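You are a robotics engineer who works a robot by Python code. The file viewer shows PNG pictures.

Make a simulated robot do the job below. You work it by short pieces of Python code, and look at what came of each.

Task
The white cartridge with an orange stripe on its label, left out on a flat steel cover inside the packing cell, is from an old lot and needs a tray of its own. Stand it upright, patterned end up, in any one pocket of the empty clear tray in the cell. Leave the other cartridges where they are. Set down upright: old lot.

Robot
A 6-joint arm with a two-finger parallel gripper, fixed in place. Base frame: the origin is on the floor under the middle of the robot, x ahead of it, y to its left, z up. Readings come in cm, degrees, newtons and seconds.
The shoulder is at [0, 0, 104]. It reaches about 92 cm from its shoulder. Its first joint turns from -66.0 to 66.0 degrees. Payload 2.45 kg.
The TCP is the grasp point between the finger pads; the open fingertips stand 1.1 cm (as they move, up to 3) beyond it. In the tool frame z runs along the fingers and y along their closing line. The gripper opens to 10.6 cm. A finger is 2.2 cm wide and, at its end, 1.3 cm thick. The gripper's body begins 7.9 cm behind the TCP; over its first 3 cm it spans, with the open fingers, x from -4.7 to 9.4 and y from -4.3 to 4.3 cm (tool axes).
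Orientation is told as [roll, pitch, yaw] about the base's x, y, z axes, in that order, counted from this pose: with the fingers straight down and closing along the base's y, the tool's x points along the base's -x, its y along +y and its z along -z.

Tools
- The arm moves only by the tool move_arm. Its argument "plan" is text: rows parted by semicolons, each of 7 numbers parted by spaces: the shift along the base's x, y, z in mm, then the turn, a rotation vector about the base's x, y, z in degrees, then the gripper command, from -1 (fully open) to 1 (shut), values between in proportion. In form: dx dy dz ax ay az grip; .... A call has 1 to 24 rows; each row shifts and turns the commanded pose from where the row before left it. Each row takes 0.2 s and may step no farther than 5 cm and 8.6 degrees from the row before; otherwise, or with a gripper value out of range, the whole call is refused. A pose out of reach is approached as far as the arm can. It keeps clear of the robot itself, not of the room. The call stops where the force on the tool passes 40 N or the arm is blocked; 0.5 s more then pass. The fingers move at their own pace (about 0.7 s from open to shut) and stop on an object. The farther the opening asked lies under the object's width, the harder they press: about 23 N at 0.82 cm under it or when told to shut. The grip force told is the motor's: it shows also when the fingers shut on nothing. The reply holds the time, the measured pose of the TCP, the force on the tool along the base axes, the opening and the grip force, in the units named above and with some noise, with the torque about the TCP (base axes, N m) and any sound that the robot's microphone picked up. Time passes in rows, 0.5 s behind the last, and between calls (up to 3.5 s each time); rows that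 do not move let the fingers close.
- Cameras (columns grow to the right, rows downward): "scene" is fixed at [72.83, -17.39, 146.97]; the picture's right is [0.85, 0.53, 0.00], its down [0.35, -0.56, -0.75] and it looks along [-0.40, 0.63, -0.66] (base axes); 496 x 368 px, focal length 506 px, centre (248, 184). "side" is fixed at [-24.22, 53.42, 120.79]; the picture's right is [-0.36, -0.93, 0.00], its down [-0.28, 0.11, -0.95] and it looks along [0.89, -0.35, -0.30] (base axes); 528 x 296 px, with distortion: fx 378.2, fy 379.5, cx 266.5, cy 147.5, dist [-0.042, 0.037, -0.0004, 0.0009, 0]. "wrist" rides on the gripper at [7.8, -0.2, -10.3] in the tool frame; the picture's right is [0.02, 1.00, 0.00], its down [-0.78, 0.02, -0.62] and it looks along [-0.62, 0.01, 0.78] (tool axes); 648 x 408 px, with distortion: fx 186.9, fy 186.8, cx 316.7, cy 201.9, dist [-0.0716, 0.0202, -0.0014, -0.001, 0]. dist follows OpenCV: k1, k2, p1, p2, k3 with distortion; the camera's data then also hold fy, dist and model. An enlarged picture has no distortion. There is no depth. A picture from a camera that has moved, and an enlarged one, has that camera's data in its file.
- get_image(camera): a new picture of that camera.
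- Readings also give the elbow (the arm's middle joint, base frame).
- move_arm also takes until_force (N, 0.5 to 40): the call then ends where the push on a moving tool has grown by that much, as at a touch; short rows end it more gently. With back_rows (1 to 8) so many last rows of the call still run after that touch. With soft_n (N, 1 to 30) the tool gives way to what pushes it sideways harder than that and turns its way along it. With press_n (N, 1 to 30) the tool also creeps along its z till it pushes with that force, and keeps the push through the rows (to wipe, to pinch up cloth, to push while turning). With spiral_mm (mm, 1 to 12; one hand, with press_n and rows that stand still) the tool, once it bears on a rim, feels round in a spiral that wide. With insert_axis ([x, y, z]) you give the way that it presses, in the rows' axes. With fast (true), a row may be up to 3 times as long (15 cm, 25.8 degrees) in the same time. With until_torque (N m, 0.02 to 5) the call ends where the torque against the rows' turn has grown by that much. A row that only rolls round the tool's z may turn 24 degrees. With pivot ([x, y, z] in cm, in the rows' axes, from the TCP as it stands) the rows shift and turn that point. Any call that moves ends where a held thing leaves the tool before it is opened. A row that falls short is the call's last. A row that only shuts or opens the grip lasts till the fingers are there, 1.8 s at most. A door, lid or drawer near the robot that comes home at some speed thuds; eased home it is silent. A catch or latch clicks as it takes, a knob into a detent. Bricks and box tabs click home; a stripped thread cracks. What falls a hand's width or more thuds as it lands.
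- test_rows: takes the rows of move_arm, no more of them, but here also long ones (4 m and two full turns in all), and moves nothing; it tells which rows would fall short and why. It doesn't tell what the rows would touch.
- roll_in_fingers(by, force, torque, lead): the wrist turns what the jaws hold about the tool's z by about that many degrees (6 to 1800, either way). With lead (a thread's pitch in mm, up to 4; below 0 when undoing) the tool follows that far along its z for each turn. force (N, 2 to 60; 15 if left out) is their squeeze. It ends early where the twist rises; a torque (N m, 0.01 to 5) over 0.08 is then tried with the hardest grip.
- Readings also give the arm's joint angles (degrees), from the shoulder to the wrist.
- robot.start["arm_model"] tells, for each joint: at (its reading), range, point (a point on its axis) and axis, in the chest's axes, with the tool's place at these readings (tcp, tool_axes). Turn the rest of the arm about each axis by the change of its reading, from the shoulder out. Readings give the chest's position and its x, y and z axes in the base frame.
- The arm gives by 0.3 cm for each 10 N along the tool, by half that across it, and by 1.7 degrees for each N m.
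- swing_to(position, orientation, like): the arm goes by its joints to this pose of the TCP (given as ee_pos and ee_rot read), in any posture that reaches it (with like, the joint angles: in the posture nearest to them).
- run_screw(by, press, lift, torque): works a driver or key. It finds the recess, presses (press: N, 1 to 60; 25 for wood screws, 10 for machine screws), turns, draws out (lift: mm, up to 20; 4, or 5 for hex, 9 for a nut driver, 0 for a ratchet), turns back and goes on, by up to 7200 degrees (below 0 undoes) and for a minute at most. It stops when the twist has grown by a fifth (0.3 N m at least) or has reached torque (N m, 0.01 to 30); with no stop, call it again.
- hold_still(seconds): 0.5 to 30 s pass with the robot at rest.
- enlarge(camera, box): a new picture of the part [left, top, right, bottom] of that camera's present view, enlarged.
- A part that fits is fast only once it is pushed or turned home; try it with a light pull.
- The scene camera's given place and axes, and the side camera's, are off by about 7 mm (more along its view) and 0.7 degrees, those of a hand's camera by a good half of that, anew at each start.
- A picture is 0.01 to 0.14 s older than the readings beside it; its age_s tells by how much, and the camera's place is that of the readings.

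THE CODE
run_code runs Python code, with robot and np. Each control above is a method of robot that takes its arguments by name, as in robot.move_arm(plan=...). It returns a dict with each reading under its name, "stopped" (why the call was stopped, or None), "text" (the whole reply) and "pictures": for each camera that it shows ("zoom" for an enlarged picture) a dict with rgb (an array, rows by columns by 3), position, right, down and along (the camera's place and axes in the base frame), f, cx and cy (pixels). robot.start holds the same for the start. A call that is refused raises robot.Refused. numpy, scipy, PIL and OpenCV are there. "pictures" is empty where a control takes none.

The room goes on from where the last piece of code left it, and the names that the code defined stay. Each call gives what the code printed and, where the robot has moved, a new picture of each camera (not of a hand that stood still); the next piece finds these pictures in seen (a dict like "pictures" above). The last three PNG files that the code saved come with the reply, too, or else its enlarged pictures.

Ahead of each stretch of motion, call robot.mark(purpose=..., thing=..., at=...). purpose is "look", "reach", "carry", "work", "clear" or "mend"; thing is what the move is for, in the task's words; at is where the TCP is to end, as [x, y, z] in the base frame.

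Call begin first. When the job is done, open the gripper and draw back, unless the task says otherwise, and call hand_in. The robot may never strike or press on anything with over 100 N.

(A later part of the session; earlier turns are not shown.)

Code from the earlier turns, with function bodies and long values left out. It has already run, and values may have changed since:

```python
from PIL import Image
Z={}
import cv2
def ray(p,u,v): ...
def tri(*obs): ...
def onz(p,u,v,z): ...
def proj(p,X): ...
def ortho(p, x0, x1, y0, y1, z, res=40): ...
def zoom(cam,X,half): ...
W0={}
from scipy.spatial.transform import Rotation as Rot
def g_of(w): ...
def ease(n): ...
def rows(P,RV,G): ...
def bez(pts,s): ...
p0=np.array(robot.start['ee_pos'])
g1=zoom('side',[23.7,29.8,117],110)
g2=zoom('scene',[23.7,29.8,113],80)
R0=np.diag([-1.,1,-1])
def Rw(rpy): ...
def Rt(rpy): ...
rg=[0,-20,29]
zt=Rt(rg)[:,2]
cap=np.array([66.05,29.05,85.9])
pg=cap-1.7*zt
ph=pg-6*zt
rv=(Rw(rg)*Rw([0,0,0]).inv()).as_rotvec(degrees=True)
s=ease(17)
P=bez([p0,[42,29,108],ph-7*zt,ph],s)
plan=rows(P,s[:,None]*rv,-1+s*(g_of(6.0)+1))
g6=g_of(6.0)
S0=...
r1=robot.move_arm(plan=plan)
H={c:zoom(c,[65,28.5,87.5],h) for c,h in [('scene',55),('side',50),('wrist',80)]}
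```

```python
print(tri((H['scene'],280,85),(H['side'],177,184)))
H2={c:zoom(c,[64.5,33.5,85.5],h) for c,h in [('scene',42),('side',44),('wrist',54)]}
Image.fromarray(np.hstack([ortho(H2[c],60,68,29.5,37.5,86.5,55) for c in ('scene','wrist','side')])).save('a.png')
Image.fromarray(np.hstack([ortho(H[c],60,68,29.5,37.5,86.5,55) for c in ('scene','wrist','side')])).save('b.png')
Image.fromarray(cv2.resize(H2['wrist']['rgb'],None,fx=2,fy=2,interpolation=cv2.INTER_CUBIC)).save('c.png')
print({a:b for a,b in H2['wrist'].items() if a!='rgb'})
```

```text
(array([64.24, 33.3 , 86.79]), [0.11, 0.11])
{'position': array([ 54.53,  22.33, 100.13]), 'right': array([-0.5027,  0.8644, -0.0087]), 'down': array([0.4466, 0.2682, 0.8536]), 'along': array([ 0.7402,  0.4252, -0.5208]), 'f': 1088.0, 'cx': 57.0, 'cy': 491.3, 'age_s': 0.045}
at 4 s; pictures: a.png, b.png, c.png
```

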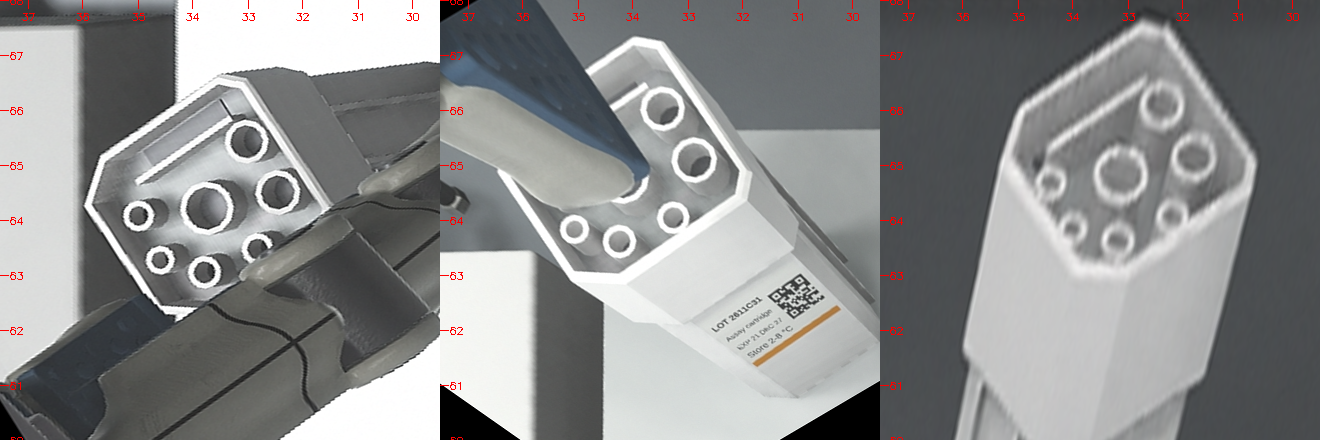

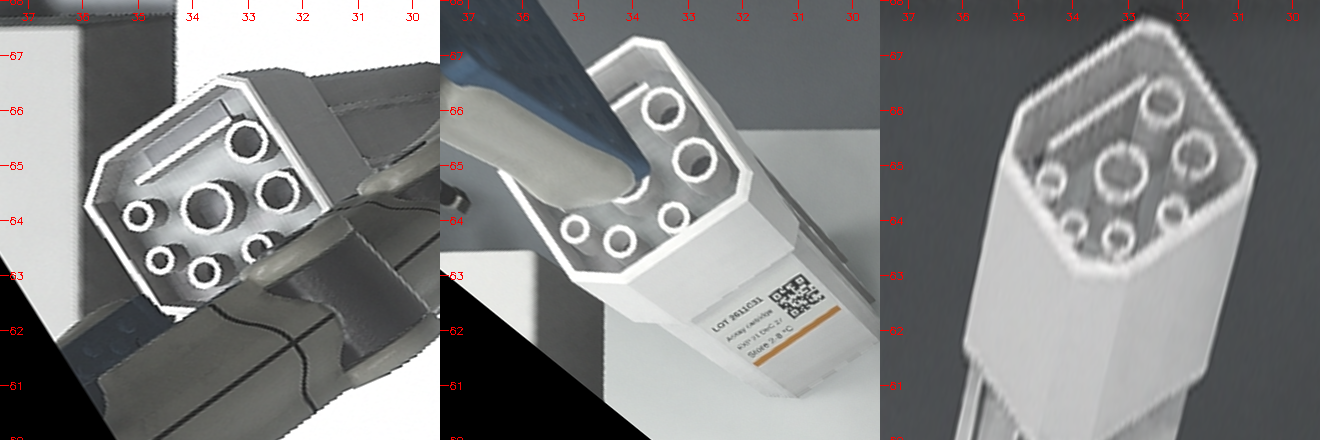

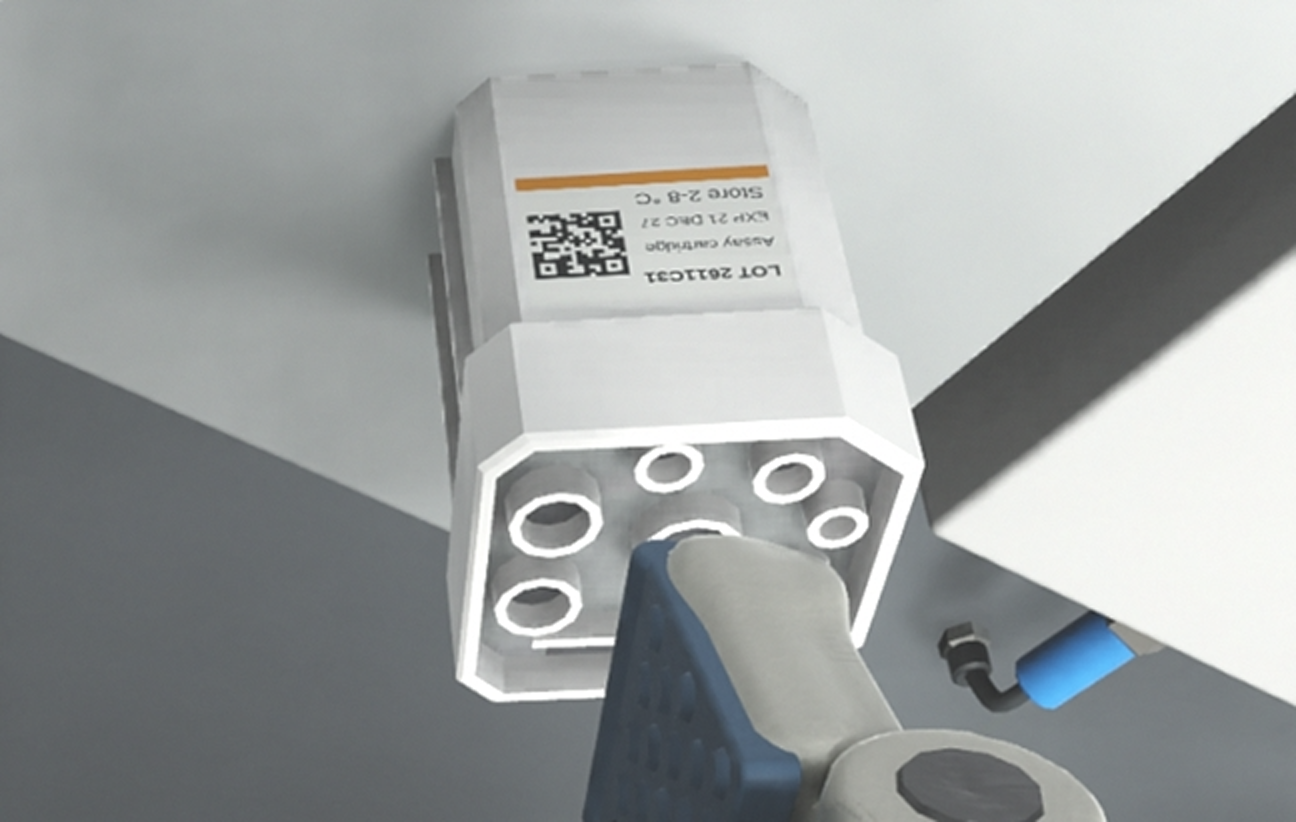

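```python
def patch(p,c,h,res):
    g=np.arange(-h*res,h*res+1)/res
    X,Y=np.meshgrid(c[0]+g,c[1]+g,indexing='ij')
    uv=proj(p,np.stack([X,Y,np.full_like(X,c[2])],-1)).astype(np.float32)
    return cv2.remap(p['rgb'].astype(np.float32).mean(2),uv[...,0],uv[...,1],cv2.INTER_CUBIC),g
def ring(p,c,r,sr=0.2,res=100):
    im,g=patch(p,c,1.5,res)
    k=np.arange(-70,71)/res;rr=np.hypot(*np.meshgrid(k,k))
    T=np.exp(-((rr-r)/0.04)**2/2);T2=np.exp(-((rr-r)/0.09)**2/2);T=(T/T.sum()-T2/T2.sum()).astype(np.float32)
    sc=cv2.filter2D(im,-1,T);m=np.hypot(*np.meshgrid(g,g))<sr;sc[~m]=-1e9
    i,j=np.unravel_index(sc.argmax(),sc.shape);X=np.array([c[0]+g[i],c[1]+g[j],c[2]])
    return X,sc[i,j]
px=np.array([(248,243),(297,174),(326,233),(300,294),(240,313),(193,296),(173,245)],float)
RR=[.44,.35,.35,.25,.26,.23,.23]
rel=np.stack([(235-px[:,1])/60,(248-px[:,0])/60],1)
def rot2(a): a=np.radians(a);return np.array([[np.cos(a),-np.sin(a)],[np.sin(a),np.cos(a)]])
loc=rel@rot2(29)
OBS=[]
POSE={0:(np.array(robot.start['ee_pos']),robot.start['ee_rot']),1:(np.array(r1['ee_pos']),r1['ee_rot'])}
def addrings(name,cam,k,p,anchor,ai,yaw,z,ids,sc=1):
    for i in ids:
        c=np.array([*(np.array(anchor)+sc*rot2(yaw)@(loc[i]-loc[ai])),z]);X,q=ring(p,c,RR[i]*sc)
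        OBS.append((f'{name}{i}',cam,k,p,proj(p,X)));print(name,cam,i,X.round(2),round(float(q),1),end=' | ')
    print()
addrings('a','scene',0,Z['c_scene'],(65.95,28.87),0,29,86.5,range(7))
addrings('a','wrist',0,W0['c'],(65.95,29.28),0,29,86.5,[0,1,2,4,5,6])
addrings('a','side',0,Z['c_side'],onz(Z['c_side'],256,106,86.5)[:2],0,29,86.5,[0,1,2,6])
addrings('b','scene',1,H2['scene'],(68-207/55,37.5-207/55),0,34,86.5,[0,1,2,4,5,6])
addrings('b','wrist',1,H2['wrist'],(68-160/55,37.5-(694-440)/55),2,34,86.5,[1,2,3,4,5],1.03)
addrings('b','side',1,H2['side'],(68-173/55,37.5-(1121-880)/55),0,34,86.5,[0,1,2,6])
for n,(x,y) in dict(f=(33.35,9.7),g=(46.95,9.75)).items():
    for cam,p in [('scene',S0['F1' if n=='f' else 'F2']),('wrist',W0['F1' if n=='f' else 'F2']),('side',Z['f_side'])]:
        c=[x,y,88] if cam!='side' else onz(p,*((260,157) if n=='f' else (137,73)),88)
        X,q=ring(p,c,.44,0.8);print(n,cam,X,q)
H2['wl']=robot.enlarge(camera='wrist',box=[205,155,313,240])['pictures']['zoom']
H2['wr']=robot.enlarge(camera='wrist',box=[335,155,443,240])['pictures']['zoom']
H2['sf']=zoom('side',[63.7,27.8,93],48)
Image.fromarray(np.vstack([np.hstack([H2['wl']['rgb'],H2['wr']['rgb']]),np.hstack([W0['fl']['rgb'],W0['fr']['rgb']])])).save('a.png')
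Image.fromarray(np.vstack([cv2.resize(H2['sf']['rgb'],None,fx=2,fy=2,interpolation=cv2.INTER_CUBIC),cv2.resize(g1['rgb'],None,fx=2,fy=2,interpolation=cv2.INTER_CUBIC)])).save('b.png')
Image.fromarray(np.vstack([np.hstack([W0['F1']['rgb'],W0['F2']['rgb']]),np.hstack([W0['L']['rgb'],W0['M']['rgb']])])).save('c.png')
```

```text
a scene 0 [65.94 28.86 86.5 ] 39.1 | a scene 1 [67.08 28.04 86.5 ] 40.1 | a scene 2 [66.12 27.55 86.5 ] 43.2 | a scene 3 [65.13 28.01 86.5 ] 38.7 | a scene 4 [64.78 29.   86.5 ] 46.9 | a scene 5 [65.08 29.79 86.5 ] 42.9 | a scene 6 [65.91 30.11 86.5 ] 53.6 | 
a wrist 0 [65.93 29.27 86.5 ] 27.6 | a wrist 1 [67.07 28.44 86.5 ] 27.7 | a wrist 2 [66.12 27.95 86.5 ] 29.1 | a wrist 4 [64.79 29.4  86.5 ] 29.7 | a wrist 5 [65.08 30.19 86.5 ] 21.3 | a wrist 6 [65.9  30.53 86.5 ] 28.5 | 
a side 0 [66.67 28.1  86.5 ] 27.3 | a side 1 [67.86 27.24 86.5 ] 21.3 | a side 2 [66.86 26.75 86.5 ] 24.6 | a side 6 [66.65 29.37 86.5 ] 21.8 | 
b scene 0 [64.22 33.76 86.5 ] 38.1 | b scene 1 [65.42 33.03 86.5 ] 39.3 | b scene 2 [64.51 32.46 86.5 ] 41.4 | b scene 4 [63.05 33.8  86.5 ] 46.0 | b scene 5 [63.28 34.59 86.5 ] 44.2 | b scene 6 [64.08 34.99 86.5 ] 55.0 | 
b wrist 1 [66.03 33.47 86.5 ] 35.6 | b wrist 2 [65.09 32.89 86.5 ] 42.4 | b wrist 3 [64.05 33.27 86.5 ] 27.9 | b wrist 4 [63.61 34.24 86.5 ] 34.4 | b wrist 5 [63.83 35.05 86.5 ] 31.8 | 
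b side 0 [64.83 33.13 86.5 ] 26.0 | b side 1 [66.09 32.37 86.5 ] 21.6 | b side 2 [65.14 31.81 86.5 ] 23.5 | b side 6 [64.69 34.4  86.5 ] 21.1 | 
f scene [33.37  9.75 88.  ] 40.375885
f wrist [33.54  9.69 88.  ] 34.826187
f side [33.2034247   8.84015132 88.        ] 26.834286
g scene [46.89  9.78 88.  ] 34.48648
g wrist [47.47 10.29 88.  ] 2.1671085
g side [47.11143534  8.70312455 88.        ] 18.88443
at 4 s; pictures: a.png, b.png, c.png
```

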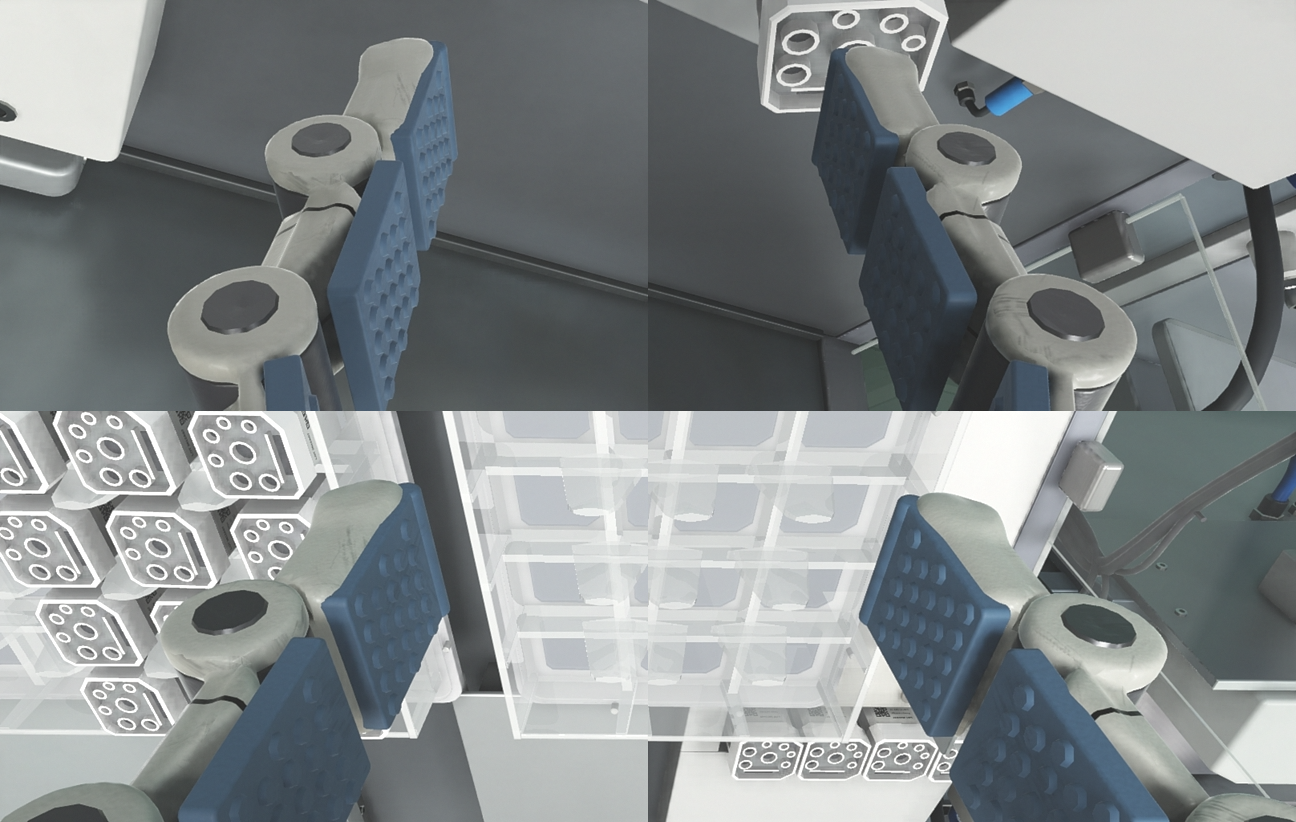

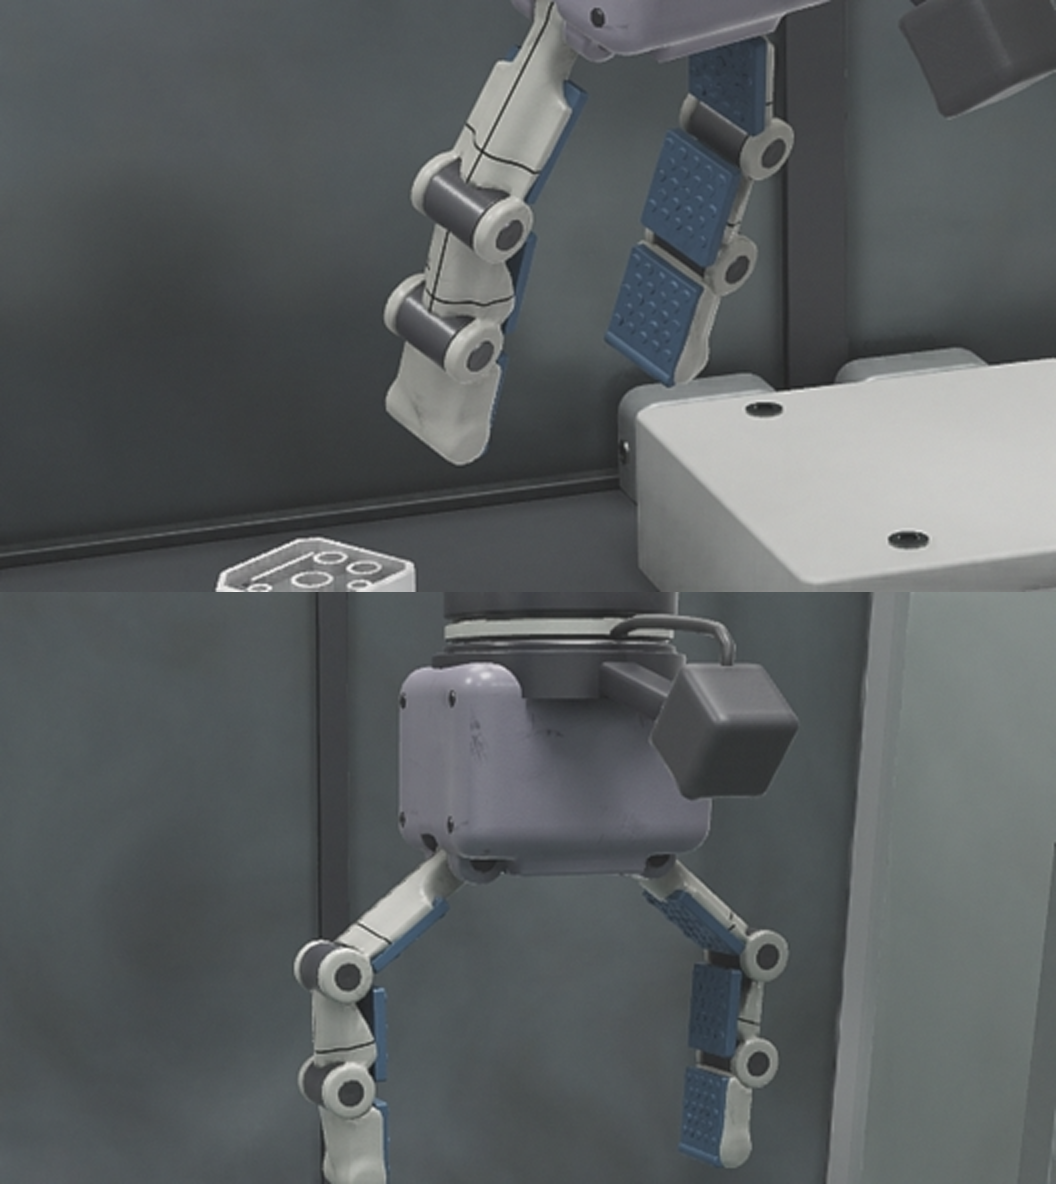

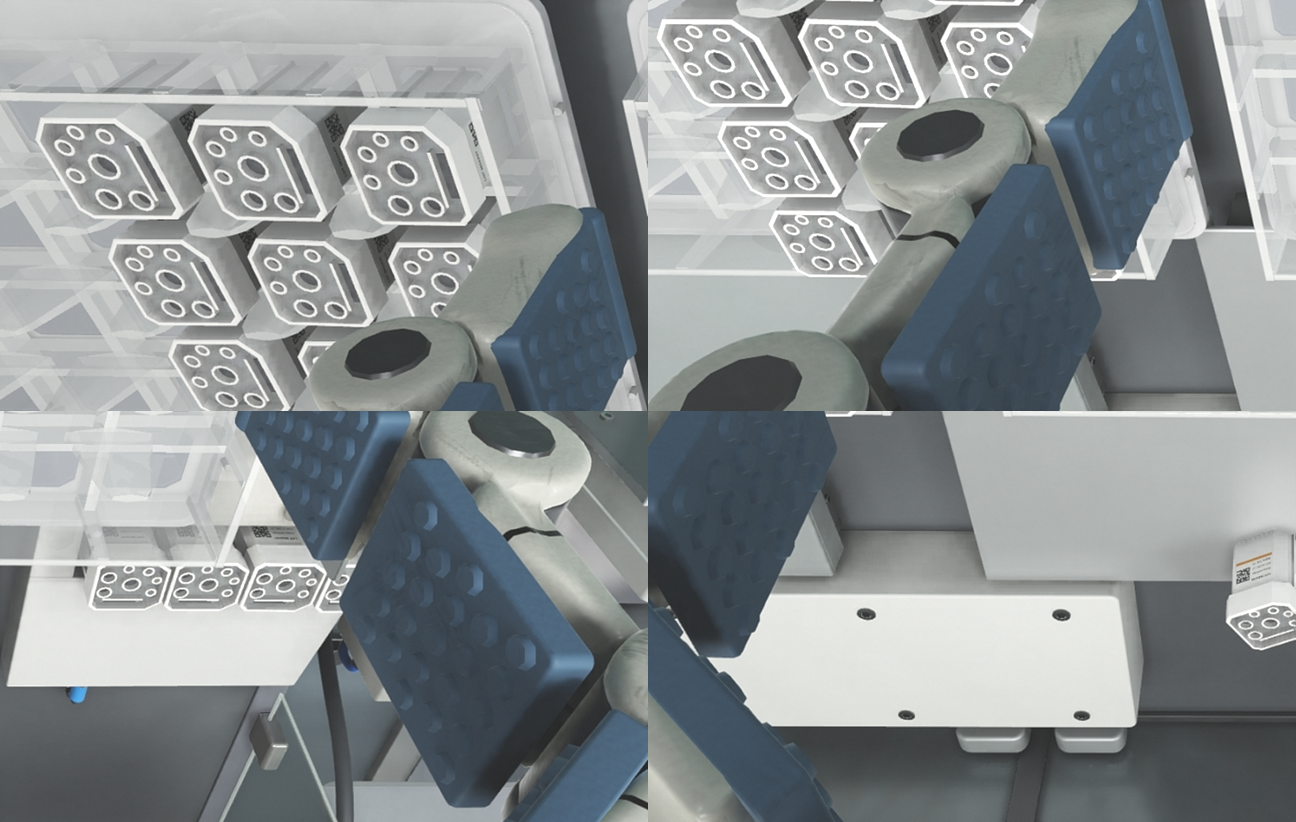

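```python
from scipy.optimize import least_squares
def h2(U,V): return np.array([U/2-.25,V/2-.25])
def ob(n,cam,k,p,uv): OBS.append((n,cam,k,p,np.array(uv,float)))
ob('f','scene',0,S0['F1'],proj(S0['F1'],[33.37,9.75,88]));ob('f','wrist',0,W0['F1'],proj(W0['F1'],[33.54,9.69,88]));ob('f','side',0,Z['f_side'],proj(Z['f_side'],[33.2,8.84,88]))
ob('g','scene',0,S0['F2'],proj(S0['F2'],[46.89,9.78,88]));ob('g','side',0,Z['f_side'],proj(Z['f_side'],[47.11,8.70,88]))
for n,a,b in [('fin_45_28',(541,647),(465,347)),('fin_45_33',(835,651),(629,150)),('fin_40_28',(537,437),(216,232)),('fin_40_33',(850,442),(388,43)),('fin_45_23',(248,644),(280,564))]:
    ob(n,'wrist',0,W0['p'],h2(*a));ob(n,'scene',0,Z['p_scene'],h2(*b))
for n,a,b,c in [('A',(257,17),(598,149),(76,190)),('B',(418,79),(515,374),(42,73)),('C',(247,305),(107,371),(372,25)),('D',(60,205),(58,141),(478,112))]:
    ob(n,'scene',0,Z['t_scene'],a);ob(n,'wrist',0,Z['t_wrist'],b);ob(n,'side',0,Z['t_side'],c)
H2['ws']=robot.enlarge(camera='wrist',box=[130,105,260,190])['pictures']['zoom']
def dark(p,uv,r=30):
    g=p['rgb'].mean(2);V,U=np.mgrid[:g.shape[0],:g.shape[1]];m=(np.hypot(U-uv[0],V-uv[1])<r)&(g<150);return np.array([U[m].mean(),V[m].mean()])
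for n,a,b,c in [('s1',(413,204),(908,539),(192,119)),('s2',(434,305),(764,409),(191,177))]:
    ob(n,'wrist',0,W0['M'],dark(W0['M'],a,10));ob(n,'side',1,H2['sf'],h2(*b))
    o,d=ray(seen['wrist'] if 'wrist' in seen else r1['pictures']['wrist'],*c);ob(n,'wrist',1,H2['ws'],dark(H2['ws'],proj(H2['ws'],o+20*d),33))
# finger joint caps: (joint 0 distal / 1 middle, sign x, sign y, cam, pose, picture, uv)
FO=[(0,1,-1,'wrist',1,H2['wl'],(321,138)),(1,1,-1,'wrist',1,H2['wl'],(240,306)),(0,1,1,'wrist',1,H2['wr'],(966-648,148)),(1,1,1,'wrist',1,H2['wr'],(1066-648,313)),
(0,1,-1,'wrist',0,W0['fl'],(230,610-411)),(0,1,1,'wrist',0,W0['fr'],(1098-648,624-411)),
(0,1,1,'side',1,H2['sf'],h2(480,355)),(1,1,1,'side',1,H2['sf'],h2(510,235)),(0,1,-1,'side',1,H2['sf'],h2(736,268)),(1,1,-1,'side',1,H2['sf'],h2(774,153)),
(0,1,1,'side',0,g1,h2(351,1093-592)),(1,1,1,'side',0,g1,h2(348,977-592)),(0,1,-1,'side',0,g1,h2(758,1064-592)),(1,1,-1,'side',0,g1,h2(769,956-592)),
(0,-1,-1,'scene',0,g2,((930-650)*g2['rgb'].shape[1]/798,430*368/592)),(1,-1,-1,'scene',0,g2,((909-650)*g2['rgb'].shape[1]/798,326*368/592)),(0,-1,1,'scene',0,g2,((1234-650)*g2['rgb'].shape[1]/798,243*368/592)),(1,-1,1,'scene',0,g2,((1225-650)*g2['rgb'].shape[1]/798,145*368/592))]
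def corr(p,cam,k,cp):
    q=dict(p);t,r=cp[cam][:3],cp[cam][3:]
    if cam=='wrist':
        R=Rt(POSE[k][1]);t=R@t;r=R@r
    M=Rot.from_rotvec(r,degrees=True).as_matrix();pos=p['position']+t
    if cam=='wrist' and k in cp:
        E=Rot.from_rotvec(cp[k][3:],degrees=True).as_matrix();pos=POSE[k][0]+E@(pos-POSE[k][0])+cp[k][:3];M=E@M
    q['position']=pos
    for a in('right','down','along'): q[a]=M@p[a]
    return q
def toolpt(k,x,cp): return POSE[k][0]+cp[k][:3]+Rot.from_rotvec(cp[k][3:],degrees=True).as_matrix()@Rt(POSE[k][1])@np.array(x)
def BA():
    names=[n for n in dict.fromkeys(o[0] for o in OBS) if sum(o[0]==n for o in OBS)>1]
    X0=[tri(*[(o[3],*o[4]) for o in OBS if o[0]==n])[0] for n in names]
    keys=['scene','side','wrist']+list(POSE);fk=sorted({(f[4],f[0]) for f in FO})
    sig=np.concatenate([[.6]*3+[.6]*3,[.6]*3+[.6]*3,[.3]*3+[.35]*3]+[[.04]*3+[.1]*3]*len(POSE))
    def un(x):
        cp={k:x[6*i:6*i+6] for i,k in enumerate(keys)};j=6*len(keys)
        return cp,x[j],{k:x[j+1+2*i:j+3+2*i] for i,k in enumerate(fk)},dict(zip(names,x[j+1+2*len(fk):].reshape(-1,3)))
    def res(x):
        cp,a,F,X=un(x);r=[x[:len(sig)]/sig]
        for n,cam,k,p,uv in OBS:
            if n in X: r.append((proj(corr(p,cam,k,cp),X[n])-uv)/(1.5 if n in 'ABCD' else 1))
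        for j,sx,sy,cam,k,p,uv in FO:
            r.append((proj(corr(p,cam,k,cp),toolpt(k,[sx*a,sy*F[k,j][0],F[k,j][1]],cp))-uv)/1.5)
        return np.concatenate(r)
    x0=np.concatenate([np.zeros(len(sig)),[1.4],np.ravel([[5,-1-3*k[1]] for k in fk]),np.ravel(X0)])
    S=least_squares(res,x0,loss='soft_l1');r=res(S.x)
    print('rms',np.sqrt((r[len(sig):]**2).mean()),np.abs(r).max())
    return un(S.x)
CP,a_,F_,XX=BA()
for k,v in {**CP,**F_,**XX}.items(): print(k,v.round(2))
print(a_)
```

```text
rms 0.6364899326189961 5.876144398724288
scene [ 0.69 -0.99  0.7   0.37 -0.05 -0.01]
side [0.49 0.29 0.34 0.15 0.22 0.2 ]
wrist [ 0.16 -0.27  0.05 -0.21 -0.52  0.24]
0 [ 0.    0.01 -0.   -0.01 -0.08  0.03]
1 [-0.01 -0.    0.    0.01  0.05  0.  ]
(0, 0) [ 6.6  -1.98]
(0, 1) [ 6.67 -5.17]
(1, 0) [ 4.21 -0.45]
(1, 1) [ 4.29 -3.64]
a0 [66.59 28.93 86.63]
a1 [67.75 28.1  86.63]
a2 [66.77 27.6  86.63]
a4 [65.42 29.07 86.64]
a5 [65.72 29.86 86.64]
a6 [66.56 30.2  86.64]
b0 [64.84 33.92 86.63]
b1 [66.07 33.18 86.63]
b2 [65.13 32.61 86.62]
b4 [63.66 33.95 86.64]
b5 [63.89 34.76 86.64]
b6 [64.7  35.18 86.62]
f [33.61  9.5  88.09]
g [47.31  9.53 88.11]
fin_45_28 [45.06 27.75 88.28]
fin_45_33 [45.03 32.77 88.28]
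fin_40_28 [40.49 27.73 88.27]
fin_40_33 [40.48 32.75 88.28]
fin_45_23 [45.05 22.7  88.26]
A [31.17 47.97 87.47]
B [49.48 47.99 87.63]
C [49.71 17.42 87.45]
D [31.19 17.43 87.44]
s1 [71.31 16.54 83.02]
s2 [83.33 16.36 82.81]
1.1851590239035115
at 4 s; pictures: 081_zoom.png
```

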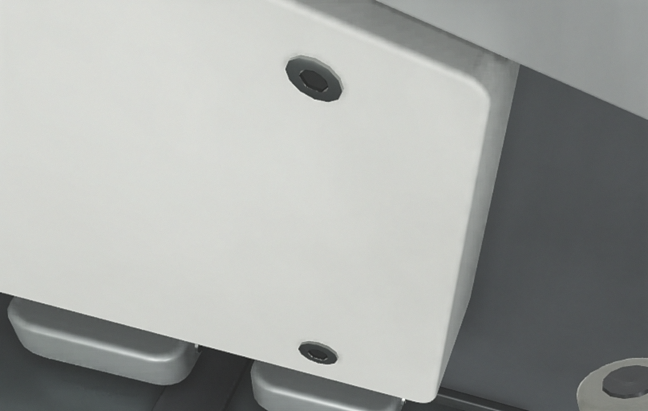

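```python
C=lambda p,cam,k: corr(p,cam,k,CP)
Image.fromarray(np.hstack([ortho(C(H2[c],c,1),61,69,30,38,86.7,55) for c in ('scene','wrist','side')])).save('a.png')
def totool(X,k): return (Rt(POSE[k][1]).T@(np.array(X)-POSE[k][0])).round(2)
t=tri((C(H2['wl'],'wrist',1),444,43),(C(H2['sf'],'side',1),*h2(668,386)));print('pad tip corner',t,totool(t[0],1))
t=tri((C(H2['wl'],'wrist',1),457,156),(C(H2['sf'],'side',1),*h2(604,342)));print('pad far tip corner',t,totool(t[0],1))
t=tri((C(H2['wl'],'wrist',1),409,134),(C(H2['sf'],'side',1),*h2(698,290)));print('pad top corner',t,totool(t[0],1))
w=C(H2['wrist'],'wrist',1)
print('block corner',tri((w,*h2(936,533)),(C(r1['pictures']['scene'],'scene',1),407,272)))
print('rim corner',tri((w,*h2(524,434)),(C(H['side'],'side',1),219,182)),tri((w,*h2(456,680)),(C(H['scene'],'scene',1),340,129)))
print('foot',tri((w,*h2(749,61)),(C(H['side'],'side',1),190,289)))
v=XX['b1']-XX['b5'];u=XX['a1']-XX['a5'];print(np.degrees(np.arctan2(v[1],v[0])-np.arctan2(u[1],u[0])))
a,b,c,d=[onz(w,*h2(*q),86.7) for q in [(524,434),(846,416),(478,466),(456,680)]];print(a,b,c,d,np.degrees(np.arctan2(*(b-a)[1::-1]))-90,np.degrees(np.arctan2(*(d-c)[1::-1])))
```

```text
pad tip corner (array([65.07, 25.11, 90.22]), [0.01, 0.01]) [ 1.08 -3.01  2.56]
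pad far tip corner (array([66.9 , 26.13, 90.91]), [0.04, 0.04]) [-1.12 -3.01  2.63]
pad top corner (array([64.32, 24.57, 92.74]), [0.0, 0.0]) [ 1.07 -3.12 -0.12]
Traceback (most recent call last):
  File "code13", line 9, in <module>
    print('block corner',tri((w,*h2(936,533)),(C(r1['pictures']['scene'],'scene',1),407,272)))
                                                 ~~~~~~~~~~~~~~^^^^^^^^^
KeyError: 'scene'
at 4 s; pictures: a.png
```

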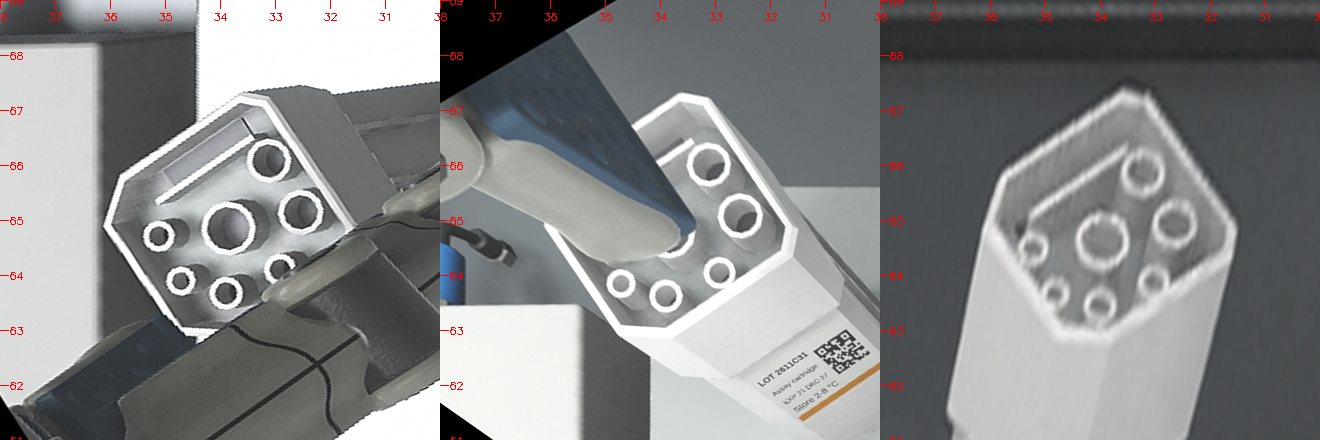

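```python
sc1=robot.get_image(camera='scene')['pictures']['scene']
print('block corner',tri((w,*h2(936,533)),(C(sc1,'scene',1),407,272)))
print('rim corner',tri((w,*h2(524,434)),(C(H['side'],'side',1),226,178)),tri((w,*h2(456,680)),(C(H['scene'],'scene',1),340,129)))
print('foot',tri((w,*h2(434,157)),(C(H['scene'],'scene',1),280,214)))
v=XX['b1']-XX['b5'];u=XX['a1']-XX['a5'];print(np.degrees(np.arctan2(v[1],v[0])-np.arctan2(u[1],u[0])))
for z in (86.7,86.8):
    Q=np.array([onz(w,*h2(*q),z) for q in [(524,434),(846,416),(478,466),(456,680),(498,702),(923,461)]]);a,b,c,d,e,f=Q
    y1,y2=np.degrees(np.arctan2(*(b-a)[1::-1]))-90,np.degrees(np.arctan2(*(d-c)[1::-1]));print(y1,y2)
    L=Q[:,:2]@rot2(33.3);print(L.max(0)-L.min(0),rot2(33.3)@((L.max(0)+L.min(0))/2))
ctr=rot2(33.3)@((L.max(0)+L.min(0))/2)
def onplane(p,uv,n,pt):
    o,d=ray(p,*uv);return o+d*((np.array(pt)-o)@n)/(d@n)
n=np.array([np.cos(np.radians(33.3)),np.sin(np.radians(33.3)),0]);c3=np.array([*ctr,0])
print('cap bottom',onplane(w,h2(511,325),n,c3-1.78*n),'foot',onplane(w,h2(491,77),n,c3-1.65*n),onplane(w,h2(749,61),n,c3-1.65*n))
print('foot side',onplane(C(H['side'],'side',1),(190,289),n,c3-1.65*n))
```

```text
block corner (array([67.55, 41.69, 80.58]), [0.02, 0.02])
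rim corner (array([64.31, 31.56, 86.77]), [0.01, 0.01]) (array([67.22, 33.09, 86.72]), [0.01, 0.01])
foot (array([66.08, 32.71, 81.1 ]), [0.37, 0.37])
5.040664721583137
34.664772246121615 34.00569515610435
[3.67394519 3.77042688] [64.99792074 33.86016846]
34.66477224612177 34.005695156104544
[3.6463946  3.74215278] [64.91952739 33.77137227]
cap bottom [64.26441138 31.52656718 85.53033507] foot [64.2982323  31.71186408 82.04774979] [62.96757134 33.73760178 81.99165651]
foot side [62.85872744 33.90330079 81.91682396]
at 4 s; pictures: none, as the robot has not moved
```

```python
cmd_p=ph.copy();cmd_R=Rw(rg)
def mk(pts,rpy,g0,g1_,n,rotfrac=1.0):
    s=ease(n);P=bez([cmd_p]+list(pts),s);rv=(Rw(rpy)*cmd_R.inv()).as_rotvec(degrees=True)
    t=np.clip(np.linspace(0,1,n+1)/rotfrac,0,1);sr=t*t*(3-2*t)
    return rows(P,sr[:,None]*rv,g0+s*(g1_-g0))
rg2=[0,-20,34.2];zt=Rt(rg2)[:,2]
cap=np.array([64.96,33.82,86.12]);pg=cap-1.8*zt
sag=np.array([0,0,0.1])
pa=pg-3.6*zt+sag
plan=mk([pa-1.3*zt,pa],rg2,g6,g6,6)
robot.mark(purpose='reach',thing='white cartridge with an orange stripe',at=[float(v) for v in pg])
r2=robot.move_arm(plan=plan);print(pa,r2['text']);cmd_p=pa;cmd_R=Rw(rg2)
POSE[2]=(np.array(r2['ee_pos']),r2['ee_rot'])
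H3={c:zoom(c,[64.9,33.8,86.5],h) for c,h in [('scene',42),('side',44),('wrist',80)]}
w=C(H3['wrist'],'wrist',2)
for i in (0,1,2,4,5,6): print(i,XX[f'b{i}'].round(2),ring(w,XX[f'b{i}'],RR[i],0.35))
```

```text
[63.43245763 32.78188328 91.29434015] time_s: 5.5
ee_pos: [63.36, 32.66, 91.36]
ee_rot: [0.1, -20.1, 34.0]
force: [0.4, 0.3, -0.2]
wrist_torque: [0.0, -0.01, -0.01]
grip_width: 5.91
finger_force: 0.1
joint angles: [-26.5, 56.8, 0.0, 107.3, 2.9, 70.1, -8.0]
elbow: [23.57, 11.79, 121.06]
joints allow a turn about the tool's z of: [180.0, -160.0]
chest position: [0.07, -0.02, 103.96]
chest axes: [[1.0, 0.0, 0.0], [0.0, 1.0, 0.0], [0.0, 0.0, 1.0]]
0 [64.84 33.92 86.63] (array([64.69875377, 34.05270132, 86.62648007]), np.float32(38.99887))
1 [66.07 33.18 86.63] (array([65.92617742, 33.31122048, 86.63345191]), np.float32(40.893936))
2 [65.13 32.61 86.62] (array([64.99362816, 32.73877352, 86.6248035 ]), np.float32(39.885597))
4 [63.66 33.95 86.64] (array([63.5118567 , 34.08990795, 86.64336595]), np.float32(39.284943))
5 [63.89 34.76 86.64] (array([63.73854274, 34.91110631, 86.64332509]), np.float32(36.972317))
6 [64.7  35.18 86.62] (array([64.57364328, 35.32372097, 86.62410576]), np.float32(44.342537))
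at 5 s; pictures: scene, wrist, side, 085_zoom.png, 087_zoom.png, 089_zoom.png
```

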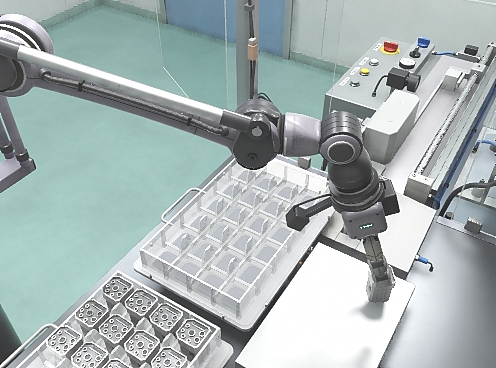

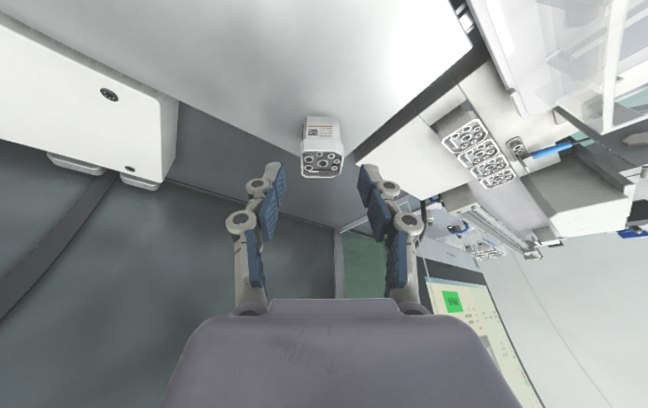

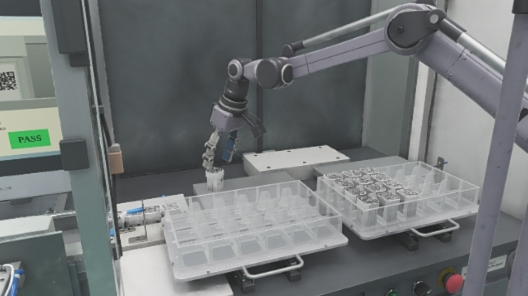

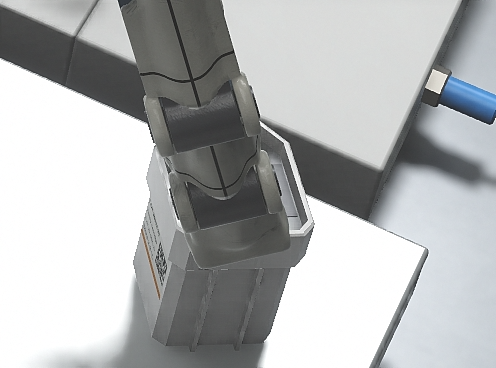

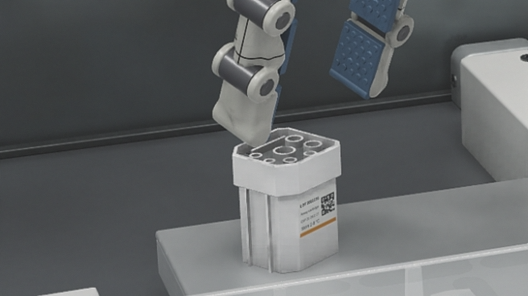

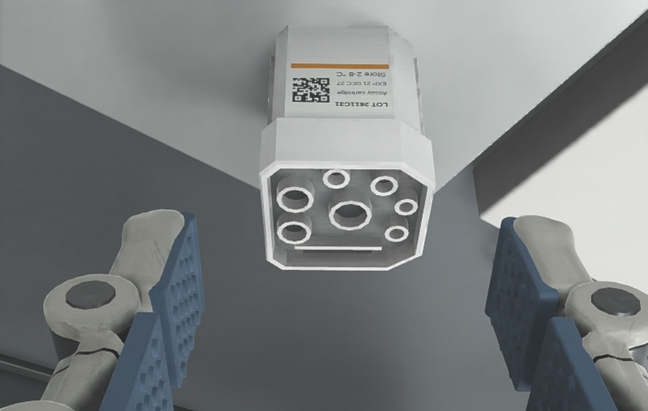

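```python
for k,p in [(0,W0['c']),(1,H2['wrist']),(2,H3['wrist'])]:
    R=Rt(POSE[k][1]);print(totool(p['position'],k),(R.T@p['right']).round(4),(R.T@p['along']).round(4))
sd=C(H3['side'],'side',2)
for i in (0,2): print(ring(sd,XX[f'b{i}'],RR[i],0.35),ring(C(H2['side'],'side',1),XX[f'b{i}'],RR[i],0.35))
print(totool([64.82,33.95,86.12],2))
```

```text
[  7.6   -0.22 -10.34] [0.0223 0.9998 0.0028] [-0.6202  0.0117  0.7844]
[  7.57  -0.34 -10.39] [ 2.070e-02  9.998e-01 -1.000e-04] [-0.6212  0.0129  0.7835]
[  7.6   -0.07 -10.28] [ 0.0203  0.9998 -0.0011] [-0.6213  0.0135  0.7834]
(array([64.82875377, 33.91270132, 86.62648007]), np.float32(26.028664)) (array([64.81875377, 33.92270132, 86.62648007]), np.float32(26.118303))
(array([65.12362816, 32.60877352, 86.6248035 ]), np.float32(18.851543)) (array([65.12362816, 32.60877352, 86.6248035 ]), np.float32(23.873646))
[-0.01  0.24  5.59]
at 5 s; pictures: none, as the robot has not moved
```

```python
yt=Rt(rg2)[:,1]
pg2=pg+0.08*yt
gh=g_of(2.8)
plan=mk([pg2],rg2,g6,g_of(5.2),5)+'; 0 0 0 0 0 0 %.3f'%g_of(4.5)+'; 0 0 0 0 0 0 %.3f'%gh
r3=robot.move_arm(plan=plan);print(pg2,r3['text']);cmd_p=pg2
POSE[3]=(np.array(r3['ee_pos']),r3['ee_rot'])
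H4={c:zoom(c,[64.9,33.8,85.3],h) for c,h in [('scene',42),('side',44),('wrist',80)]}
```

```text
[64.40585254 33.54012754 87.81144672] time_s: 7.4
ee_pos: [64.29, 33.56, 87.78]
ee_rot: [0.1, -20.1, 34.2]
force: [0.8, -0.5, 0.4]
mean force: [-0.09, 0.47, 0.46]
wrist_torque: [-0.03, 0.02, 0.0]
grip_width: 3.8
finger_force: 20.8
joint angles: [-26.7, 62.2, 0.0, 109.3, 2.9, 70.1, -8.1]
elbow: [24.8, 12.39, 118.6]
joints allow a turn about the tool's z of: [180.0, -160.0]
chest position: [0.07, -0.02, 103.96]
chest axes: [[1.0, 0.0, 0.0], [0.0, 1.0, 0.0], [0.0, 0.0, 1.0]]
at 7 s; pictures: scene, wrist, side, 093_zoom.png, 095_zoom.png, 097_zoom.png
```

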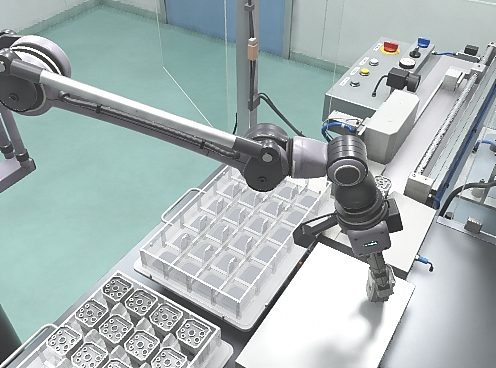

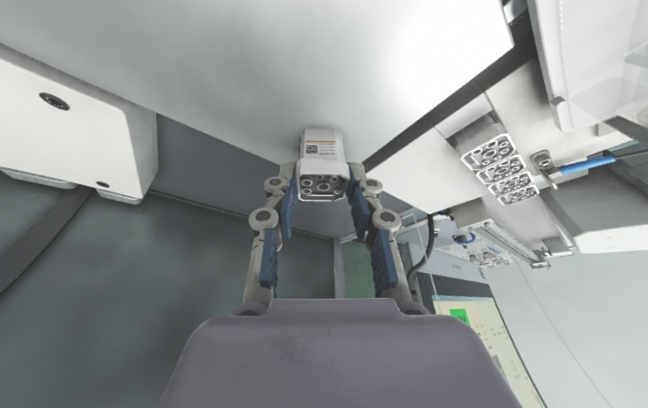

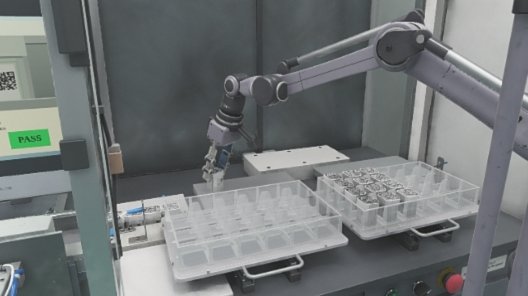

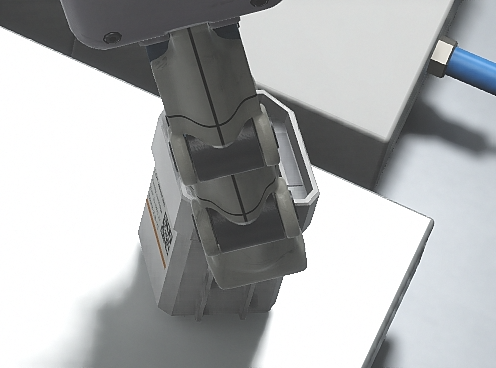

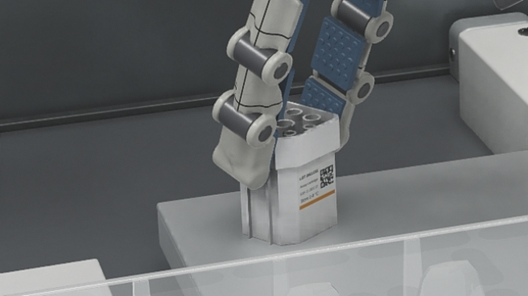

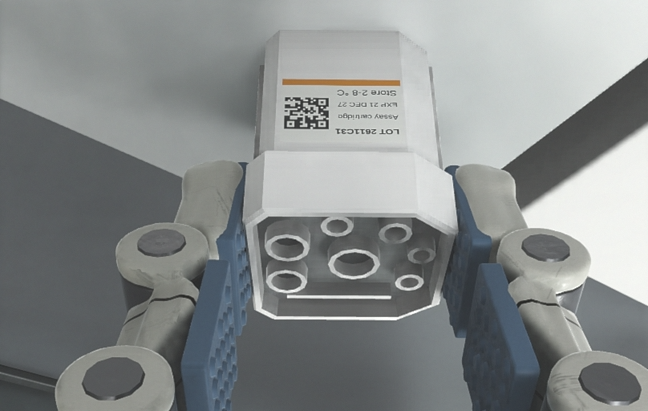

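```python
pk=np.mean([XX[k] for k in ('fin_45_28','fin_45_33','fin_40_28','fin_40_33')],0);print(pk)
rp=[0,-20,0.1];ztp=Rt(rp)[:,2]
pplace=np.array([pk[0],pk[1],86.12+1.47])-1.8*ztp
phov=pplace+[0,0,6.0]
ctrl=[cmd_p+[0,0,8],cmd_p+[-5,-0.8,14],phov+[0,0,6],phov]
B=bez([cmd_p]+ctrl,ease(16));print(np.c_[B[:,0]+.6,B[:,2]-5.85].round(1).tolist())
plan=mk(ctrl,rp,gh,gh,16,0.85)
t=robot.test_rows(plan=plan)['text'];print(t)
if t.startswith('every row'):
    robot.mark(purpose='carry',thing='white cartridge with an orange stripe',at=[float(v) for v in pplace])
    r4=robot.move_arm(plan=plan);print(phov,r4['text']);cmd_p=phov;cmd_R=Rw(rp)
    POSE[4]=(np.array(r4['ee_pos']),r4['ee_rot'])
    H5={c:zoom(c,[pk[0],pk[1],88.5],h) for c,h in [('scene',60),('side',60),('wrist',90)]}
```

```text
[42.76463174 30.25109261 88.27728499]
[[65.0, 82.0], [65.0, 82.3], [64.9, 83.3], [64.7, 84.8], [64.2, 86.6], [63.1, 88.5], [61.5, 90.4], [59.1, 91.9], [56.2, 93.0], [52.9, 93.6], [49.7, 93.7], [47.0, 93.2], [44.8, 92.4], [43.5, 91.4], [42.9, 90.4], [42.8, 89.7], [42.7, 89.4]]
every row is in reach
[42.14899642 30.25001812 95.28144672] time_s: 10.9
ee_pos: [42.06, 30.17, 95.25]
ee_rot: [0.0, -20.1, 0.2]
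force: [0.2, -0.3, -1.1]
wrist_torque: [0.0, -0.01, -0.01]
grip_width: 3.8
finger_force: 20.6
joint angles: [-41.3, 22.7, 0.0, 124.5, -13.5, 75.0, 42.8]
elbow: [9.11, 7.84, 132.53]
joints allow a turn about the tool's z of: [130.0, -210.0]
chest position: [0.07, -0.02, 103.96]
chest axes: [[1.0, 0.0, 0.0], [0.0, 1.0, 0.0], [0.0, 0.0, 1.0]]
at 11 s; pictures: scene, wrist, side, 102_zoom.png, 104_zoom.png, 106_zoom.png
```

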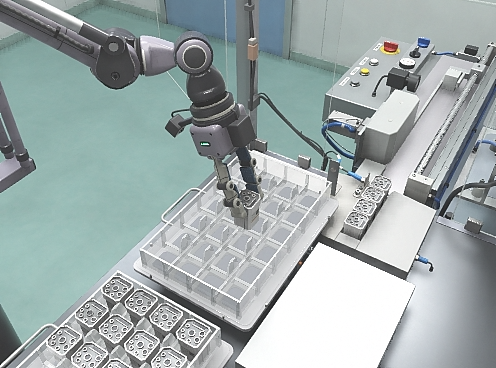

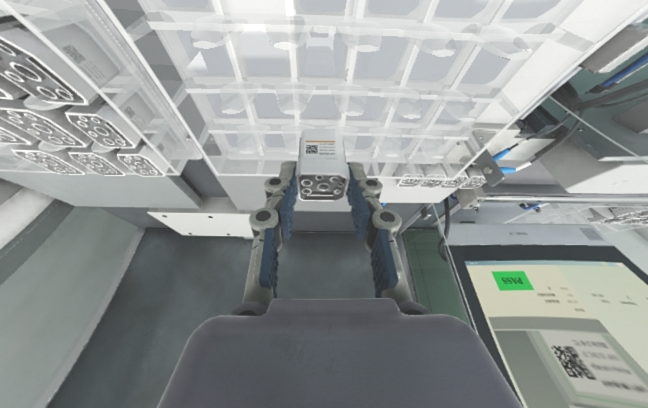

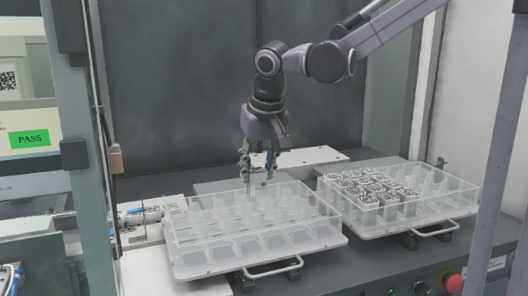

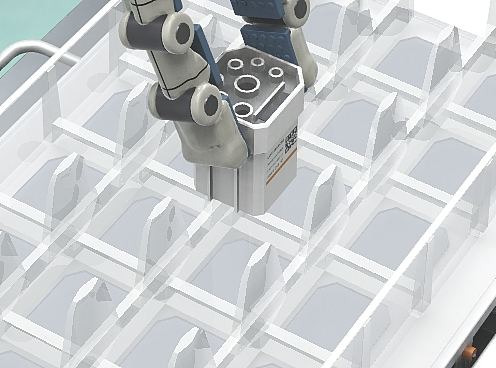

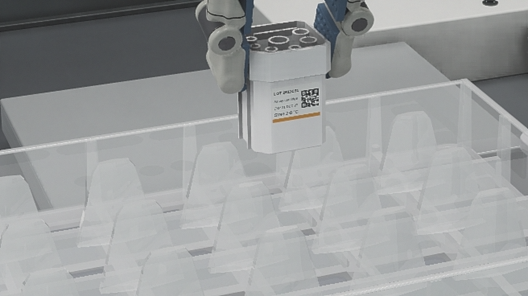

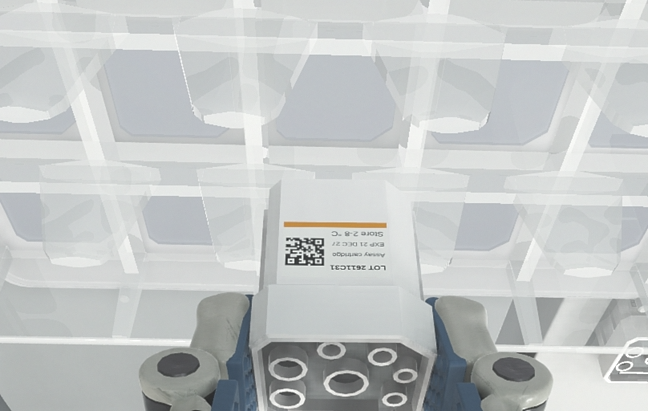

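```python
H5['s2']=zoom('scene',[pk[0],pk[1],91.5],42);H5['d2']=zoom('side',[pk[0],pk[1],91.5],44);H5['w2']=zoom('wrist',[pk[0],pk[1],93],70)
zt_=86.63+7.47
ctr0=np.array([42.7,30.22])+loc[0]
addrings('h','scene',4,H5['s2'],onz(H5['s2'],*proj(C(H5['s2'],'scene',4),[*ctr0,zt_]),zt_)[:2],0,0,zt_,[0,1,4,5,6])
addrings('h','side',4,H5['d2'],onz(H5['d2'],*proj(C(H5['d2'],'side',4),[*ctr0,zt_]),zt_)[:2],0,0,zt_,[0,1,2])
addrings('h','wrist',4,H5['w2'],onz(H5['w2'],*proj(C(H5['w2'],'wrist',4),[*ctr0,zt_]),zt_)[:2],0,0,zt_,[0,1,2,4,5,6],1.02)
for n,uv in [('fin_40_28',(233,119.5)),('fin_40_33',(450,125))]: ob(n,'wrist',4,H5['wrist'],uv)
CP,a_,F_,XX=BA()
for k,v in {**CP,**XX}.items():
    if str(k)[0] in 'hfsw014' or k=='b0': print(k,v.round(2))
cb=np.array([64.96,33.82]);off=(XX['b0'][:2]-cb)@rot2(34.2)
v=XX['b1']-XX['b5'];u=XX['h1']-XX['h5'];yaw=34.2+np.degrees(np.arctan2(u[1],u[0])-np.arctan2(v[1],v[0]))
print('cartridge centre',XX['h0'][:2]-off,'yaw',yaw,'pocket',np.mean([XX[k] for k in ('fin_45_28','fin_45_33','fin_40_28','fin_40_33')],0))
Image.fromarray(np.hstack([ortho(C(H5[c],c,4),38,48,25,36,83.45,55) for c in ('scene','wrist')])).save('a.png')
# slip check: same view before and after the carry
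a,b=H4['wrist'],H5['w2'];k=b['f']/a['f']
M=np.array([[k,0,b['cx']-k*a['cx']],[0,k,b['cy']-k*a['cy']]]);aw=cv2.warpAffine(a['rgb'],M,b['rgb'].shape[1::-1])
Image.fromarray(np.hstack([b['rgb'],(aw//2+b['rgb']//2)])).save('b.png')
```

```text
h scene 0 [42.6  30.04 94.1 ] 26.1 | h scene 1 [43.21 28.77 94.1 ] 21.6 | h scene 4 [41.65 30.71 94.1 ] 13.8 | h scene 5 [42.27 31.25 94.1 ] 10.1 | h scene 6 [43.18 31.14 94.1 ] 22.0 | 
h side 0 [42.1  29.84 94.1 ] 28.9 | h side 1 [42.74 28.54 94.1 ] 25.1 | h side 2 [41.63 28.59 94.1 ] 21.0 | 
h wrist 0 [42.56 30.73 94.1 ] 31.4 | h wrist 1 [43.18 29.43 94.1 ] 23.5 | h wrist 2 [42.1  29.49 94.1 ] 32.3 | h wrist 4 [41.63 31.41 94.1 ] 30.3 | h wrist 5 [42.23 31.95 94.1 ] 22.0 | h wrist 6 [43.11 31.83 94.1 ] 37.6 | 
rms 0.6107099328142079 6.2123954640382335
scene [ 0.71 -1.07  0.43  0.42 -0.16 -0.01]
side [ 0.3   0.3  -0.05  0.23  0.14  0.27]
wrist [ 0.2  -0.3   0.45 -0.3  -0.6   0.17]
0 [-0.01  0.02  0.    0.   -0.07  0.02]
1 [-0.01  0.01 -0.01  0.02  0.06  0.  ]
4 [ 0.02 -0.04  0.01 -0.01 -0.02  0.  ]
b0 [64.95 34.04 86.22]
f [33.65  9.54 87.63]
fin_45_28 [45.12 27.83 87.85]
fin_45_33 [45.09 32.86 87.86]
fin_40_28 [40.54 27.81 87.83]
fin_40_33 [40.53 32.84 87.85]
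fin_45_23 [45.11 22.77 87.83]
s1 [71.47 16.62 82.59]
s2 [83.46 16.47 82.41]
h0 [42.79 30.44 93.63]
h1 [43.42 29.13 93.63]
h4 [41.82 31.13 93.63]
h5 [42.46 31.68 93.63]
h6 [43.38 31.56 93.62]
h2 [42.26 29.19 93.66]
cartridge centre [42.67876892 30.25301792] yaw 0.8918243650220248 pocket [42.82139596 30.33667371 87.84819286]
at 11 s; pictures: a.png, b.png
```

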